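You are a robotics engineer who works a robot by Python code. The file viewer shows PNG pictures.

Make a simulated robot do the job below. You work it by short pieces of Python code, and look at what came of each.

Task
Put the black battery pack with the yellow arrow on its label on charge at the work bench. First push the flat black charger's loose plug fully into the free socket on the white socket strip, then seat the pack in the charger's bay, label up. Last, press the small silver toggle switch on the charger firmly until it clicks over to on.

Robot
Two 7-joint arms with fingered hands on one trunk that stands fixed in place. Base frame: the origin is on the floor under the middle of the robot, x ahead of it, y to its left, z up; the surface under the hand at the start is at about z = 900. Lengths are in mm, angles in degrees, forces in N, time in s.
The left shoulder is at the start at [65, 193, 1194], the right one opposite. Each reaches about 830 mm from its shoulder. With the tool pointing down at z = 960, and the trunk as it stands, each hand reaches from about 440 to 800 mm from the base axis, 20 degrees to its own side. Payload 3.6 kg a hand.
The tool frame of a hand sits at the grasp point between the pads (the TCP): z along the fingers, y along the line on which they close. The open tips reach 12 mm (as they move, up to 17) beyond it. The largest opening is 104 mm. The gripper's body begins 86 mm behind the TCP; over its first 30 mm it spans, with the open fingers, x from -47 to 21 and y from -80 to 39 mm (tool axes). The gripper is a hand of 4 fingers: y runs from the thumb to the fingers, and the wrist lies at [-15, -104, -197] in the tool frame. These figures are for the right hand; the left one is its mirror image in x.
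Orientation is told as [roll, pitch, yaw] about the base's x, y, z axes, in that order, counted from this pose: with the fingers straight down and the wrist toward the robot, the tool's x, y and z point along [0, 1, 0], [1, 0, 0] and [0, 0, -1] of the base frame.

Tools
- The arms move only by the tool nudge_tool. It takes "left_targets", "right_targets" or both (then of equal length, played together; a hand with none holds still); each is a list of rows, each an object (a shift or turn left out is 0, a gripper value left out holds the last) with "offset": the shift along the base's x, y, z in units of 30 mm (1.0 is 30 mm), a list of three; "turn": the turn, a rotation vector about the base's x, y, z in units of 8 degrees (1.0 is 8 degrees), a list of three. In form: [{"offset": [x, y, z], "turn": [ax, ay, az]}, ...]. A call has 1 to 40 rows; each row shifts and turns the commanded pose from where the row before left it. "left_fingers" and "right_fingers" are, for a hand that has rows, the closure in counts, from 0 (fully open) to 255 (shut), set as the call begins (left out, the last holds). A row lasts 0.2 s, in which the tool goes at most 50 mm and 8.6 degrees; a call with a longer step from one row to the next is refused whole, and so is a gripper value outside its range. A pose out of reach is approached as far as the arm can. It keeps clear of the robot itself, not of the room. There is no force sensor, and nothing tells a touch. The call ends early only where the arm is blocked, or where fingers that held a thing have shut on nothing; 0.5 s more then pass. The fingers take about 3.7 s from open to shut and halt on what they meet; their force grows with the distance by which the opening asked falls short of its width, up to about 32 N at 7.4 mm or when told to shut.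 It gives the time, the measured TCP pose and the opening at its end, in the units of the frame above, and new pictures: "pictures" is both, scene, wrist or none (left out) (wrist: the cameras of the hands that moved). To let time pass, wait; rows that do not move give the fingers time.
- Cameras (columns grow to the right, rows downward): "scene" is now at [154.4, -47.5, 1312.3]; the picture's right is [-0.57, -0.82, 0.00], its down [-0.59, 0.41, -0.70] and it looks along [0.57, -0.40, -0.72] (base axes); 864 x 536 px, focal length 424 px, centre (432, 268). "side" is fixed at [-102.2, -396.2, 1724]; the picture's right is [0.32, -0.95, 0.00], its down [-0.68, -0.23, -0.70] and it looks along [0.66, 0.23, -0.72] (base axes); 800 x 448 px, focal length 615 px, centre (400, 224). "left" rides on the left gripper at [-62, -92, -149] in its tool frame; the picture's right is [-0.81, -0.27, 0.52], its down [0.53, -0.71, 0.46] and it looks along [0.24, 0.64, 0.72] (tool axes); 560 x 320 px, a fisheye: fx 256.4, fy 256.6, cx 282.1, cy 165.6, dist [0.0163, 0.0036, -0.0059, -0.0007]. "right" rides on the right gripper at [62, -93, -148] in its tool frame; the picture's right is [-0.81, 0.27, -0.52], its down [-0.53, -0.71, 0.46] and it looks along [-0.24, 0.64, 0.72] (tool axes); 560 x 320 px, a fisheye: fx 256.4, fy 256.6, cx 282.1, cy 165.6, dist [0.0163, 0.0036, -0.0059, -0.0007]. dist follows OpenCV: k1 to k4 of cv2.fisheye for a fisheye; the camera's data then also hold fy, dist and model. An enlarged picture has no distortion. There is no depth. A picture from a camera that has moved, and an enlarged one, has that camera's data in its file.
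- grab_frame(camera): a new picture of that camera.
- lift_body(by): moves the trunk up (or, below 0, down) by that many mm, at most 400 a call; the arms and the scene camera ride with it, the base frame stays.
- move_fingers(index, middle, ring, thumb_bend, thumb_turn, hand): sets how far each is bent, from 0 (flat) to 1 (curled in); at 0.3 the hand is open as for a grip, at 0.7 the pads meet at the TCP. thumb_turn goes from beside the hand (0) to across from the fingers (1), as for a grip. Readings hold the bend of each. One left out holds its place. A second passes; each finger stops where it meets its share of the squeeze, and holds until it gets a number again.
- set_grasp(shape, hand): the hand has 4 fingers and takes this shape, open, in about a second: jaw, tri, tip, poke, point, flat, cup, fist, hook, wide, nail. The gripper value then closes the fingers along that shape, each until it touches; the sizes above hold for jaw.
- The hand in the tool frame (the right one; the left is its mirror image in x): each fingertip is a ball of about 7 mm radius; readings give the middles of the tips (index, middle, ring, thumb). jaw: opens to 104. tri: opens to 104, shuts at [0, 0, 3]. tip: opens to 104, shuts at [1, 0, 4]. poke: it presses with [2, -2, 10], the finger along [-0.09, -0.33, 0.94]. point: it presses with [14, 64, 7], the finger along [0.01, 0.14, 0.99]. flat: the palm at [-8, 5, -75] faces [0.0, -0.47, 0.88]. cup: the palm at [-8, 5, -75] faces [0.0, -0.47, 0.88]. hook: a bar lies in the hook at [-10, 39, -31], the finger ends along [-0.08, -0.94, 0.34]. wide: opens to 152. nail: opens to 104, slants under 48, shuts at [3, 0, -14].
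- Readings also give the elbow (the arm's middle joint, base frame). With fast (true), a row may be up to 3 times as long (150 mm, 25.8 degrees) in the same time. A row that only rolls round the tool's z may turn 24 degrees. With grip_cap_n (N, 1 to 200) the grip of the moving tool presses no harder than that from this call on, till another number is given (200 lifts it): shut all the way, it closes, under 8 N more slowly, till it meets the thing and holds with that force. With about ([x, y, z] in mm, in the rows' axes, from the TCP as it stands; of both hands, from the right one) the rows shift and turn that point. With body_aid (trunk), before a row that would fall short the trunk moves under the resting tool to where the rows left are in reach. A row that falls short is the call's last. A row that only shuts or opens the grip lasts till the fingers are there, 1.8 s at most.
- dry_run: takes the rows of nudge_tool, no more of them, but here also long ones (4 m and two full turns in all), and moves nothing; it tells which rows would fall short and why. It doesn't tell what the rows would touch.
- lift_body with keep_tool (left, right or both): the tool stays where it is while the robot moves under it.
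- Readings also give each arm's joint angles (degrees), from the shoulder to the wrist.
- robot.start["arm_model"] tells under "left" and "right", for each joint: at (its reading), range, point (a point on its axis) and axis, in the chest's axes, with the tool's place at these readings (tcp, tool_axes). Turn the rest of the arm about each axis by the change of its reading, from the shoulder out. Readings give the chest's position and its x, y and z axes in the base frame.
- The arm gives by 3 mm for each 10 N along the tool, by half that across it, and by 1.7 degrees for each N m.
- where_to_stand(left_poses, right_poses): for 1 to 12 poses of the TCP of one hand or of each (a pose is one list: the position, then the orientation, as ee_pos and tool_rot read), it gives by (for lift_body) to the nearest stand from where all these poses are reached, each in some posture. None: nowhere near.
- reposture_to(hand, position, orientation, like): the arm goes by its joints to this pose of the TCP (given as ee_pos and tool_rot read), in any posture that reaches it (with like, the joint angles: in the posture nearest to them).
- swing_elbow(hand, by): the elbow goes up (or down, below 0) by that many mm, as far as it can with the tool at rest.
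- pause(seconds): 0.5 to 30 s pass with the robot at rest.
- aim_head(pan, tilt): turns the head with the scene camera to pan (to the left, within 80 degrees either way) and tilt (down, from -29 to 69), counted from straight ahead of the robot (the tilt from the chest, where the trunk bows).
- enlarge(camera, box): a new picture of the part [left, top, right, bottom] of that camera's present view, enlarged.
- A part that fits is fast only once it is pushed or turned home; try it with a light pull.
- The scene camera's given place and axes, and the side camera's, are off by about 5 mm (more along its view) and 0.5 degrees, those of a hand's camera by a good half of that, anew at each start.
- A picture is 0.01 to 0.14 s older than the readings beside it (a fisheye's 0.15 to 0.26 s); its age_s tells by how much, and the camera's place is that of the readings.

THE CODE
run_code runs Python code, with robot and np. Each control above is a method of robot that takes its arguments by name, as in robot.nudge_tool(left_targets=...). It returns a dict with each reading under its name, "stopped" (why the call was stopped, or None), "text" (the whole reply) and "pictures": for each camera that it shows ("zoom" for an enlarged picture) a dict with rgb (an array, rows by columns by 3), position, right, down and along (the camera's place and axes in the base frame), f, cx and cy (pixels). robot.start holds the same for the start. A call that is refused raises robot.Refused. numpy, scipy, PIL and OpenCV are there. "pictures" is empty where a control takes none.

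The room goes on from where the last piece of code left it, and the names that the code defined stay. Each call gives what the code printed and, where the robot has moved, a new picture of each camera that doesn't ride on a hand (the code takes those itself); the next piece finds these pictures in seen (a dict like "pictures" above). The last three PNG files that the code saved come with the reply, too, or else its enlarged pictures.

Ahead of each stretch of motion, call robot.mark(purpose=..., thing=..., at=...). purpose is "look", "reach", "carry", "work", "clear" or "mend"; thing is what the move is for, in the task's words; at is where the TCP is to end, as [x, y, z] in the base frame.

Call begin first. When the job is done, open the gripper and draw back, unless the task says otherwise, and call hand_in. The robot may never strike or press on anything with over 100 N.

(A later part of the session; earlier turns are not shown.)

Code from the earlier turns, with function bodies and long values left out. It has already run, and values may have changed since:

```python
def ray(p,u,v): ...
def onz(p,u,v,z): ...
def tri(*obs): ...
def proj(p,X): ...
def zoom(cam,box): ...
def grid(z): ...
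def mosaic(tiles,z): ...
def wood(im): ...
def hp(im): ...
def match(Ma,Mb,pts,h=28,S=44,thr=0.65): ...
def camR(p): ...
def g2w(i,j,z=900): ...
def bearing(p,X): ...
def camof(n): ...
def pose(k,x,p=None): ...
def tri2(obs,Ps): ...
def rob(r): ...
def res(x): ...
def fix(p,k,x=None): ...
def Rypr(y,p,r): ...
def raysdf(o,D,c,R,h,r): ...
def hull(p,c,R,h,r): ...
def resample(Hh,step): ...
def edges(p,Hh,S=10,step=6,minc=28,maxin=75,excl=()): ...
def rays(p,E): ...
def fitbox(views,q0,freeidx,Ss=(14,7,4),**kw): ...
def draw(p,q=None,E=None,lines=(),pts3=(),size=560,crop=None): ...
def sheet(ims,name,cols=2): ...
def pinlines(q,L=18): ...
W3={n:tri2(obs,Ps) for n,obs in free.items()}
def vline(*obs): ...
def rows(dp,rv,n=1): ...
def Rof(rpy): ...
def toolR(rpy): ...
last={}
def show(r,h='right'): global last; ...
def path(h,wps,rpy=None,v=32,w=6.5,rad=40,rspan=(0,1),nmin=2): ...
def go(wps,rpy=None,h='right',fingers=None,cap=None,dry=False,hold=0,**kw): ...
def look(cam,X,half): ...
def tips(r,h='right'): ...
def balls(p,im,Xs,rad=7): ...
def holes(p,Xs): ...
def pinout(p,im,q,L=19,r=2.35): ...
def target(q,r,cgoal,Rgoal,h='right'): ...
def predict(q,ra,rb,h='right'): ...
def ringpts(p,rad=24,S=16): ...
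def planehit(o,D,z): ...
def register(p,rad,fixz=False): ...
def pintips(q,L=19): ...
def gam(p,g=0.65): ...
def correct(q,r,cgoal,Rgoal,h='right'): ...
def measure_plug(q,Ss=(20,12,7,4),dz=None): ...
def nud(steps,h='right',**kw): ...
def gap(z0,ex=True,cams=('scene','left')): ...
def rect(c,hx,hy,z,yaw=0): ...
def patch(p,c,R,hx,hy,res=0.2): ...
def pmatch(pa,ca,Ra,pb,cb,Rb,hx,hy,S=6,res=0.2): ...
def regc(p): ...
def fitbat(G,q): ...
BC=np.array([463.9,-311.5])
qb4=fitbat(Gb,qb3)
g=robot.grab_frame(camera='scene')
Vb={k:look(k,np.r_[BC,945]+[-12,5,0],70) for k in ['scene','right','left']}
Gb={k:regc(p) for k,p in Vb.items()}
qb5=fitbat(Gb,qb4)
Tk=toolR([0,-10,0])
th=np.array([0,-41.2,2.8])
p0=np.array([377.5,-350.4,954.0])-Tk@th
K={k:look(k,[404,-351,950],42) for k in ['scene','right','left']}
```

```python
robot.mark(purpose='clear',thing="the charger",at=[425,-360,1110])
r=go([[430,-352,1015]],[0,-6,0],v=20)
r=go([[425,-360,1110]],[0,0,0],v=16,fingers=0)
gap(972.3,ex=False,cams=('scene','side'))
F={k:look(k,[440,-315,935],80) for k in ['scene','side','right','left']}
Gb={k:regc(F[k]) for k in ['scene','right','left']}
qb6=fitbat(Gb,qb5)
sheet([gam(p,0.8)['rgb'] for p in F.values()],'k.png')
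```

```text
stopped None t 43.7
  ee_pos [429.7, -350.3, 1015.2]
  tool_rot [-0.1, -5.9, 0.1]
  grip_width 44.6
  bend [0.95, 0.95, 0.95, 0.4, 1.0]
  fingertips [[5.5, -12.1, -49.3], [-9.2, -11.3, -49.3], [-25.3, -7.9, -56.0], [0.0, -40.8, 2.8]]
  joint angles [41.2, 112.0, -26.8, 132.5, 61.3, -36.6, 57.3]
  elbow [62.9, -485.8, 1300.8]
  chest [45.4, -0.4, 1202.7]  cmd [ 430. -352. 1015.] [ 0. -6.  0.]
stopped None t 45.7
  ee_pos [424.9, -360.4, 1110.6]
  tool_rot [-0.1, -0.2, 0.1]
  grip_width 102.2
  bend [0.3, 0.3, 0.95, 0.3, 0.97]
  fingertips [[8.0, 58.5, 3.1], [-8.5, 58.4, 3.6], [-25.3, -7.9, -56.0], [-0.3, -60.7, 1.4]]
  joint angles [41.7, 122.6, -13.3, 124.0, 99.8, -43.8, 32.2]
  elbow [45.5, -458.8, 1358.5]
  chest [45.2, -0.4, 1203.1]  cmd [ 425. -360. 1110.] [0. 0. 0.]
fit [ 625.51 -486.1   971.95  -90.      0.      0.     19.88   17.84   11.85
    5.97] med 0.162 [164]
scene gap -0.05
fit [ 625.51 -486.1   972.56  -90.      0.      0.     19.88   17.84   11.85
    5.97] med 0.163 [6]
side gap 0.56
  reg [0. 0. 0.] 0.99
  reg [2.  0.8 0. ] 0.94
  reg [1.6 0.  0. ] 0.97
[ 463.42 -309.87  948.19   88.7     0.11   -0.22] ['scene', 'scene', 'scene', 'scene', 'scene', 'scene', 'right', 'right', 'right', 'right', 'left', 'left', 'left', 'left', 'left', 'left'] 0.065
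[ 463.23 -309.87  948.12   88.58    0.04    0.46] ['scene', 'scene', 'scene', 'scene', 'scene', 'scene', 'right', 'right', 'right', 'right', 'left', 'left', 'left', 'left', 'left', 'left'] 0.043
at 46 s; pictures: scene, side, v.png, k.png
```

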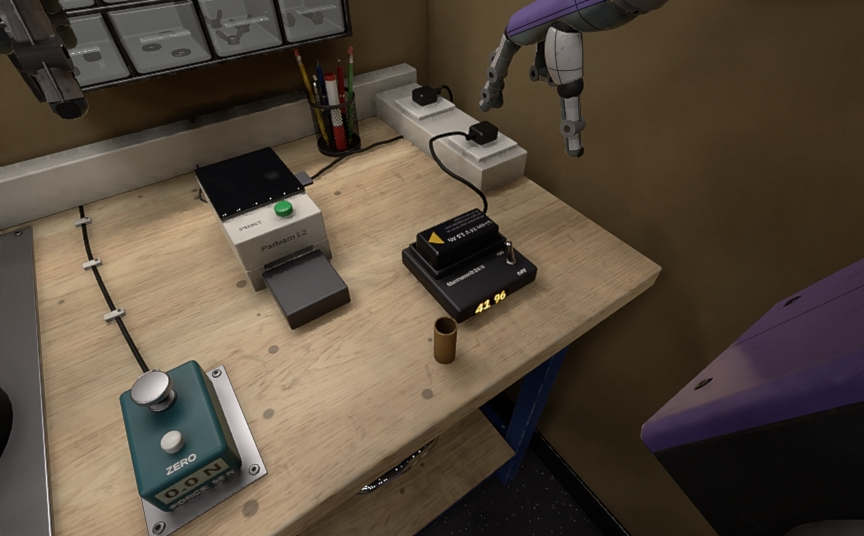

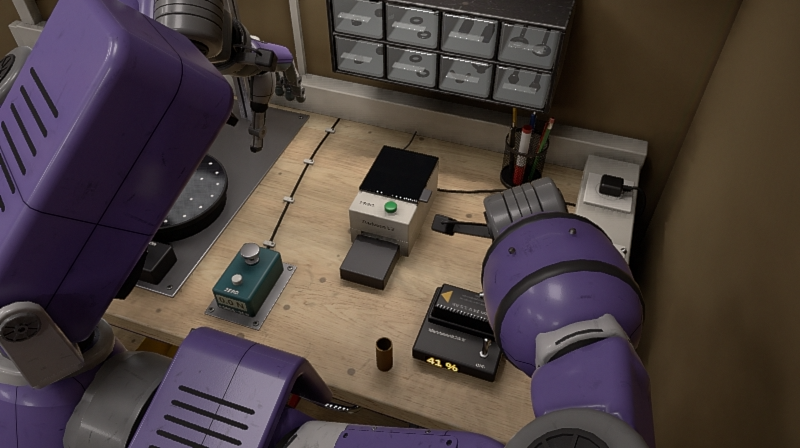

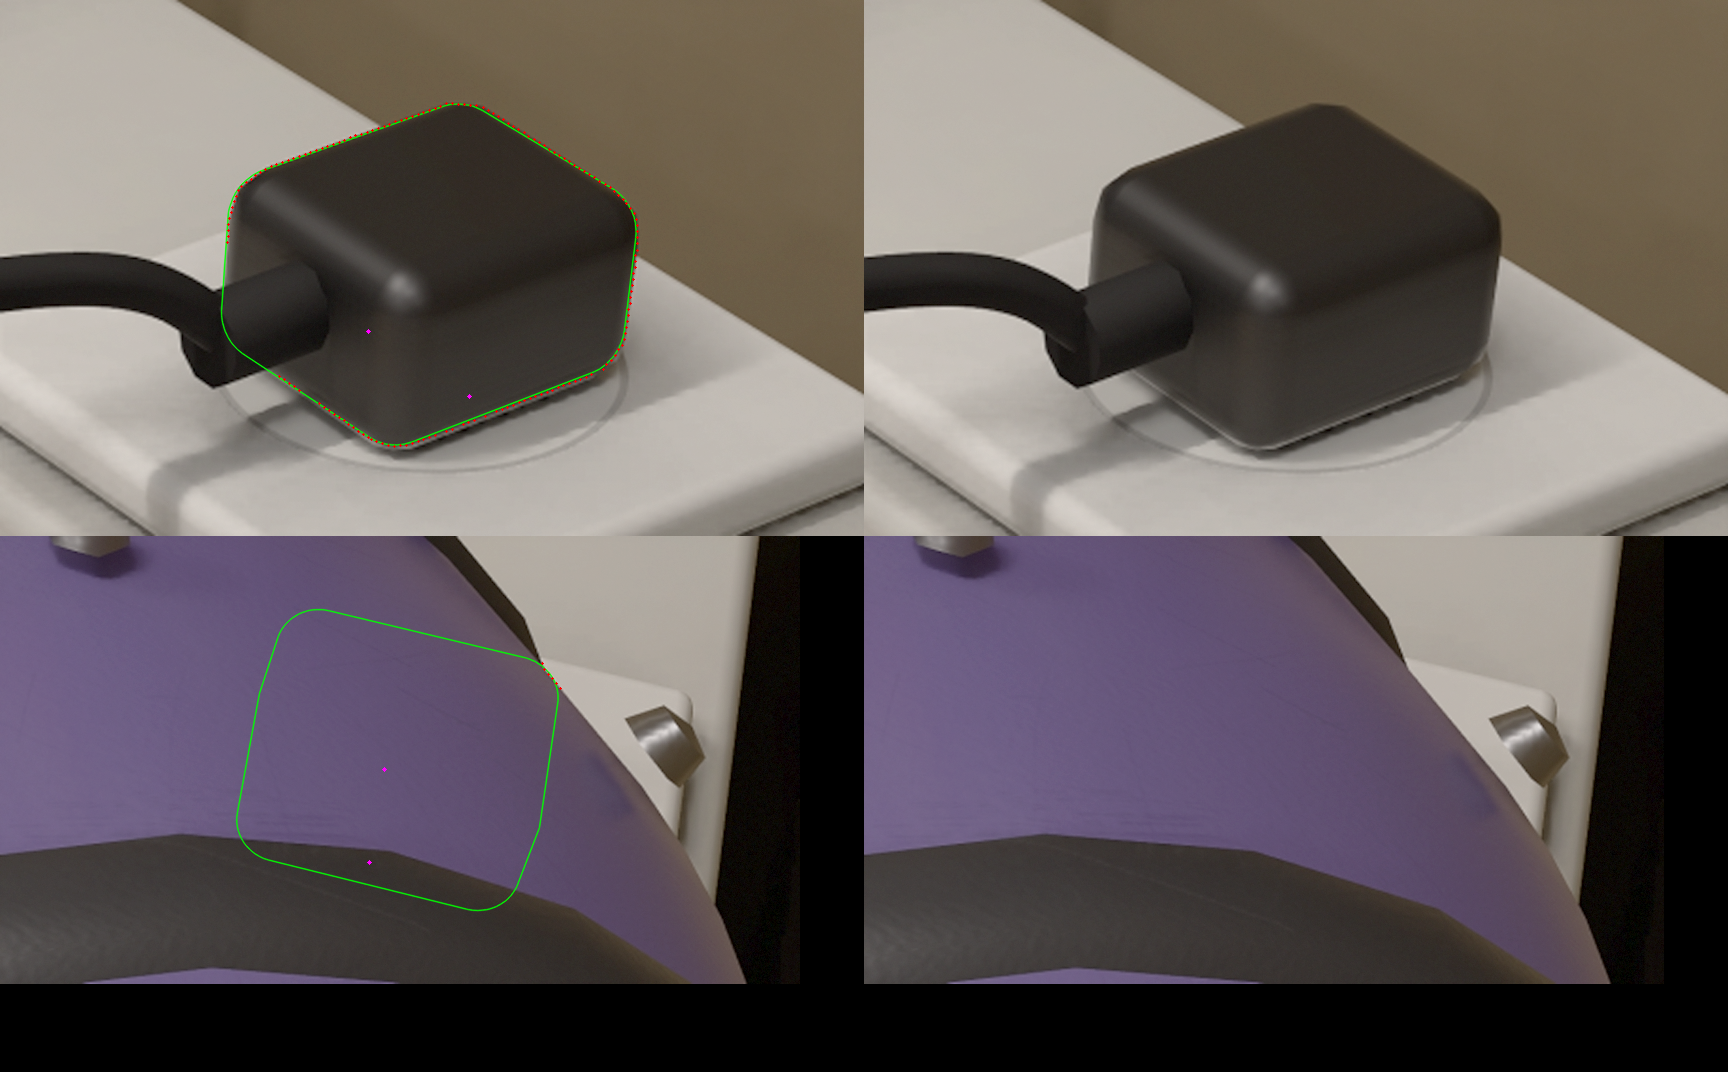

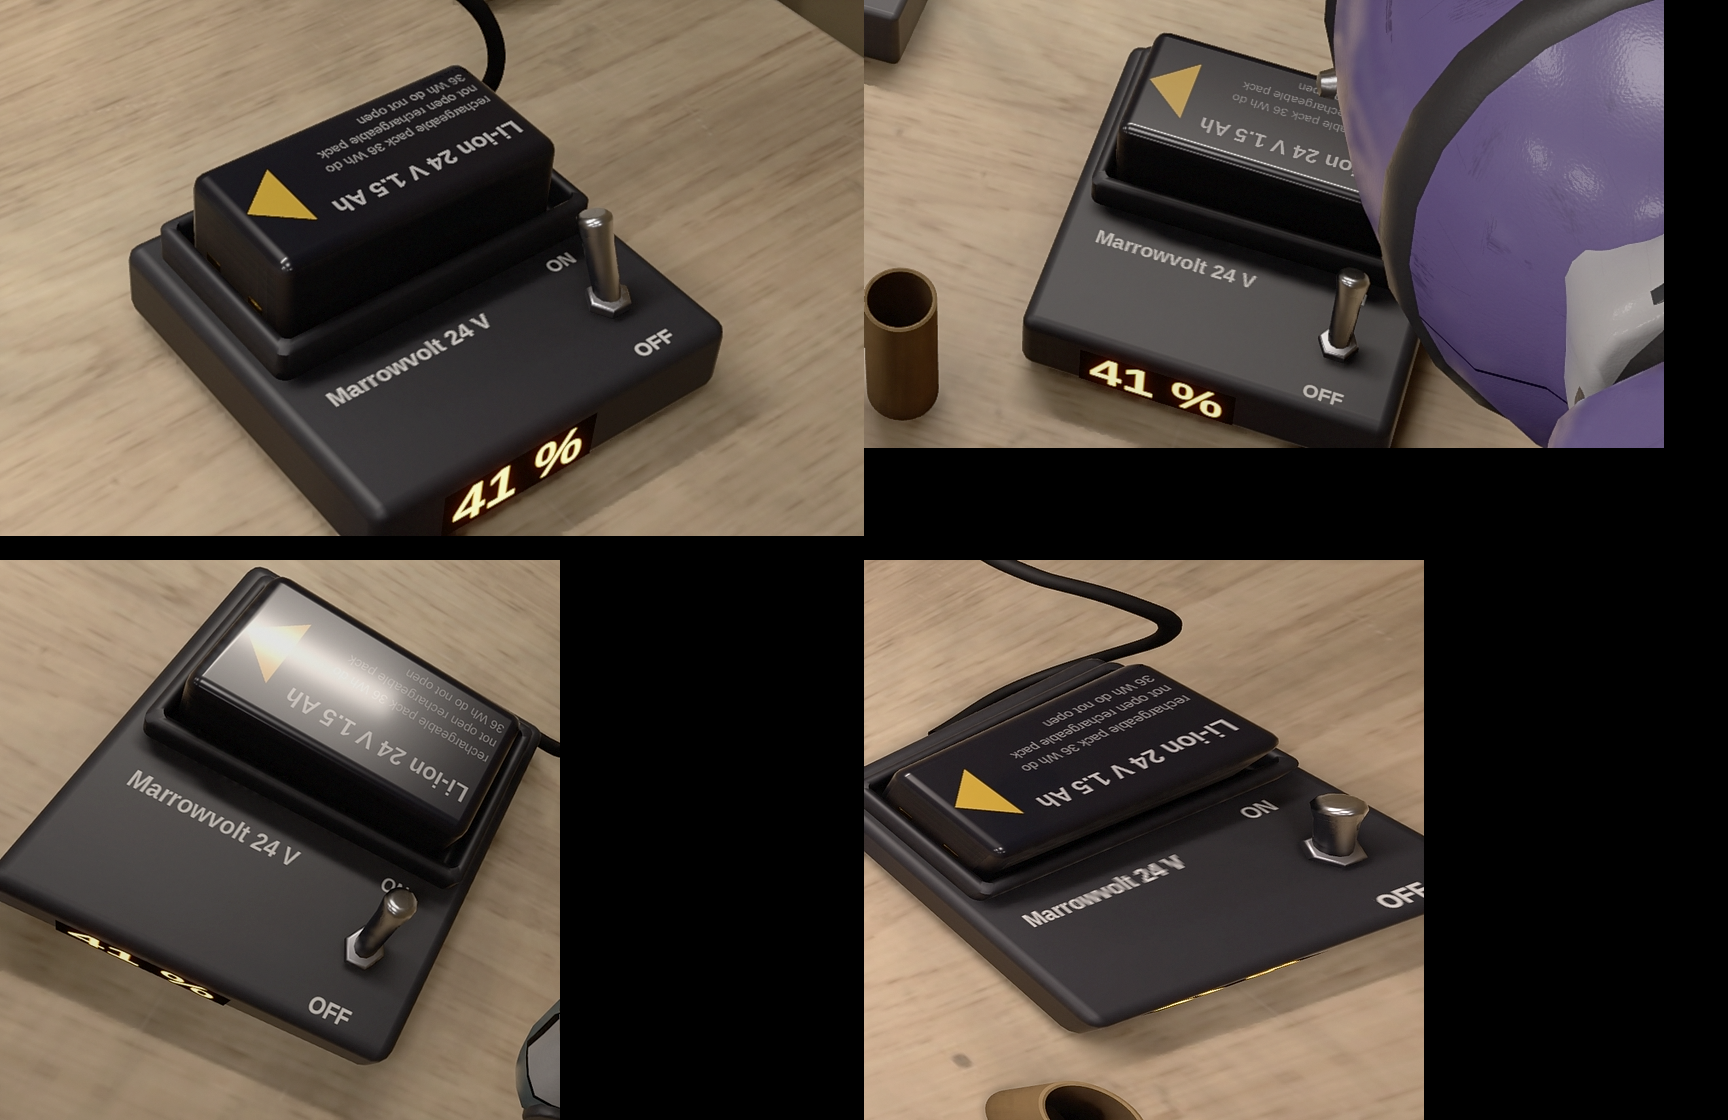

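Request:
hand_in()

```text
Handed in.
```

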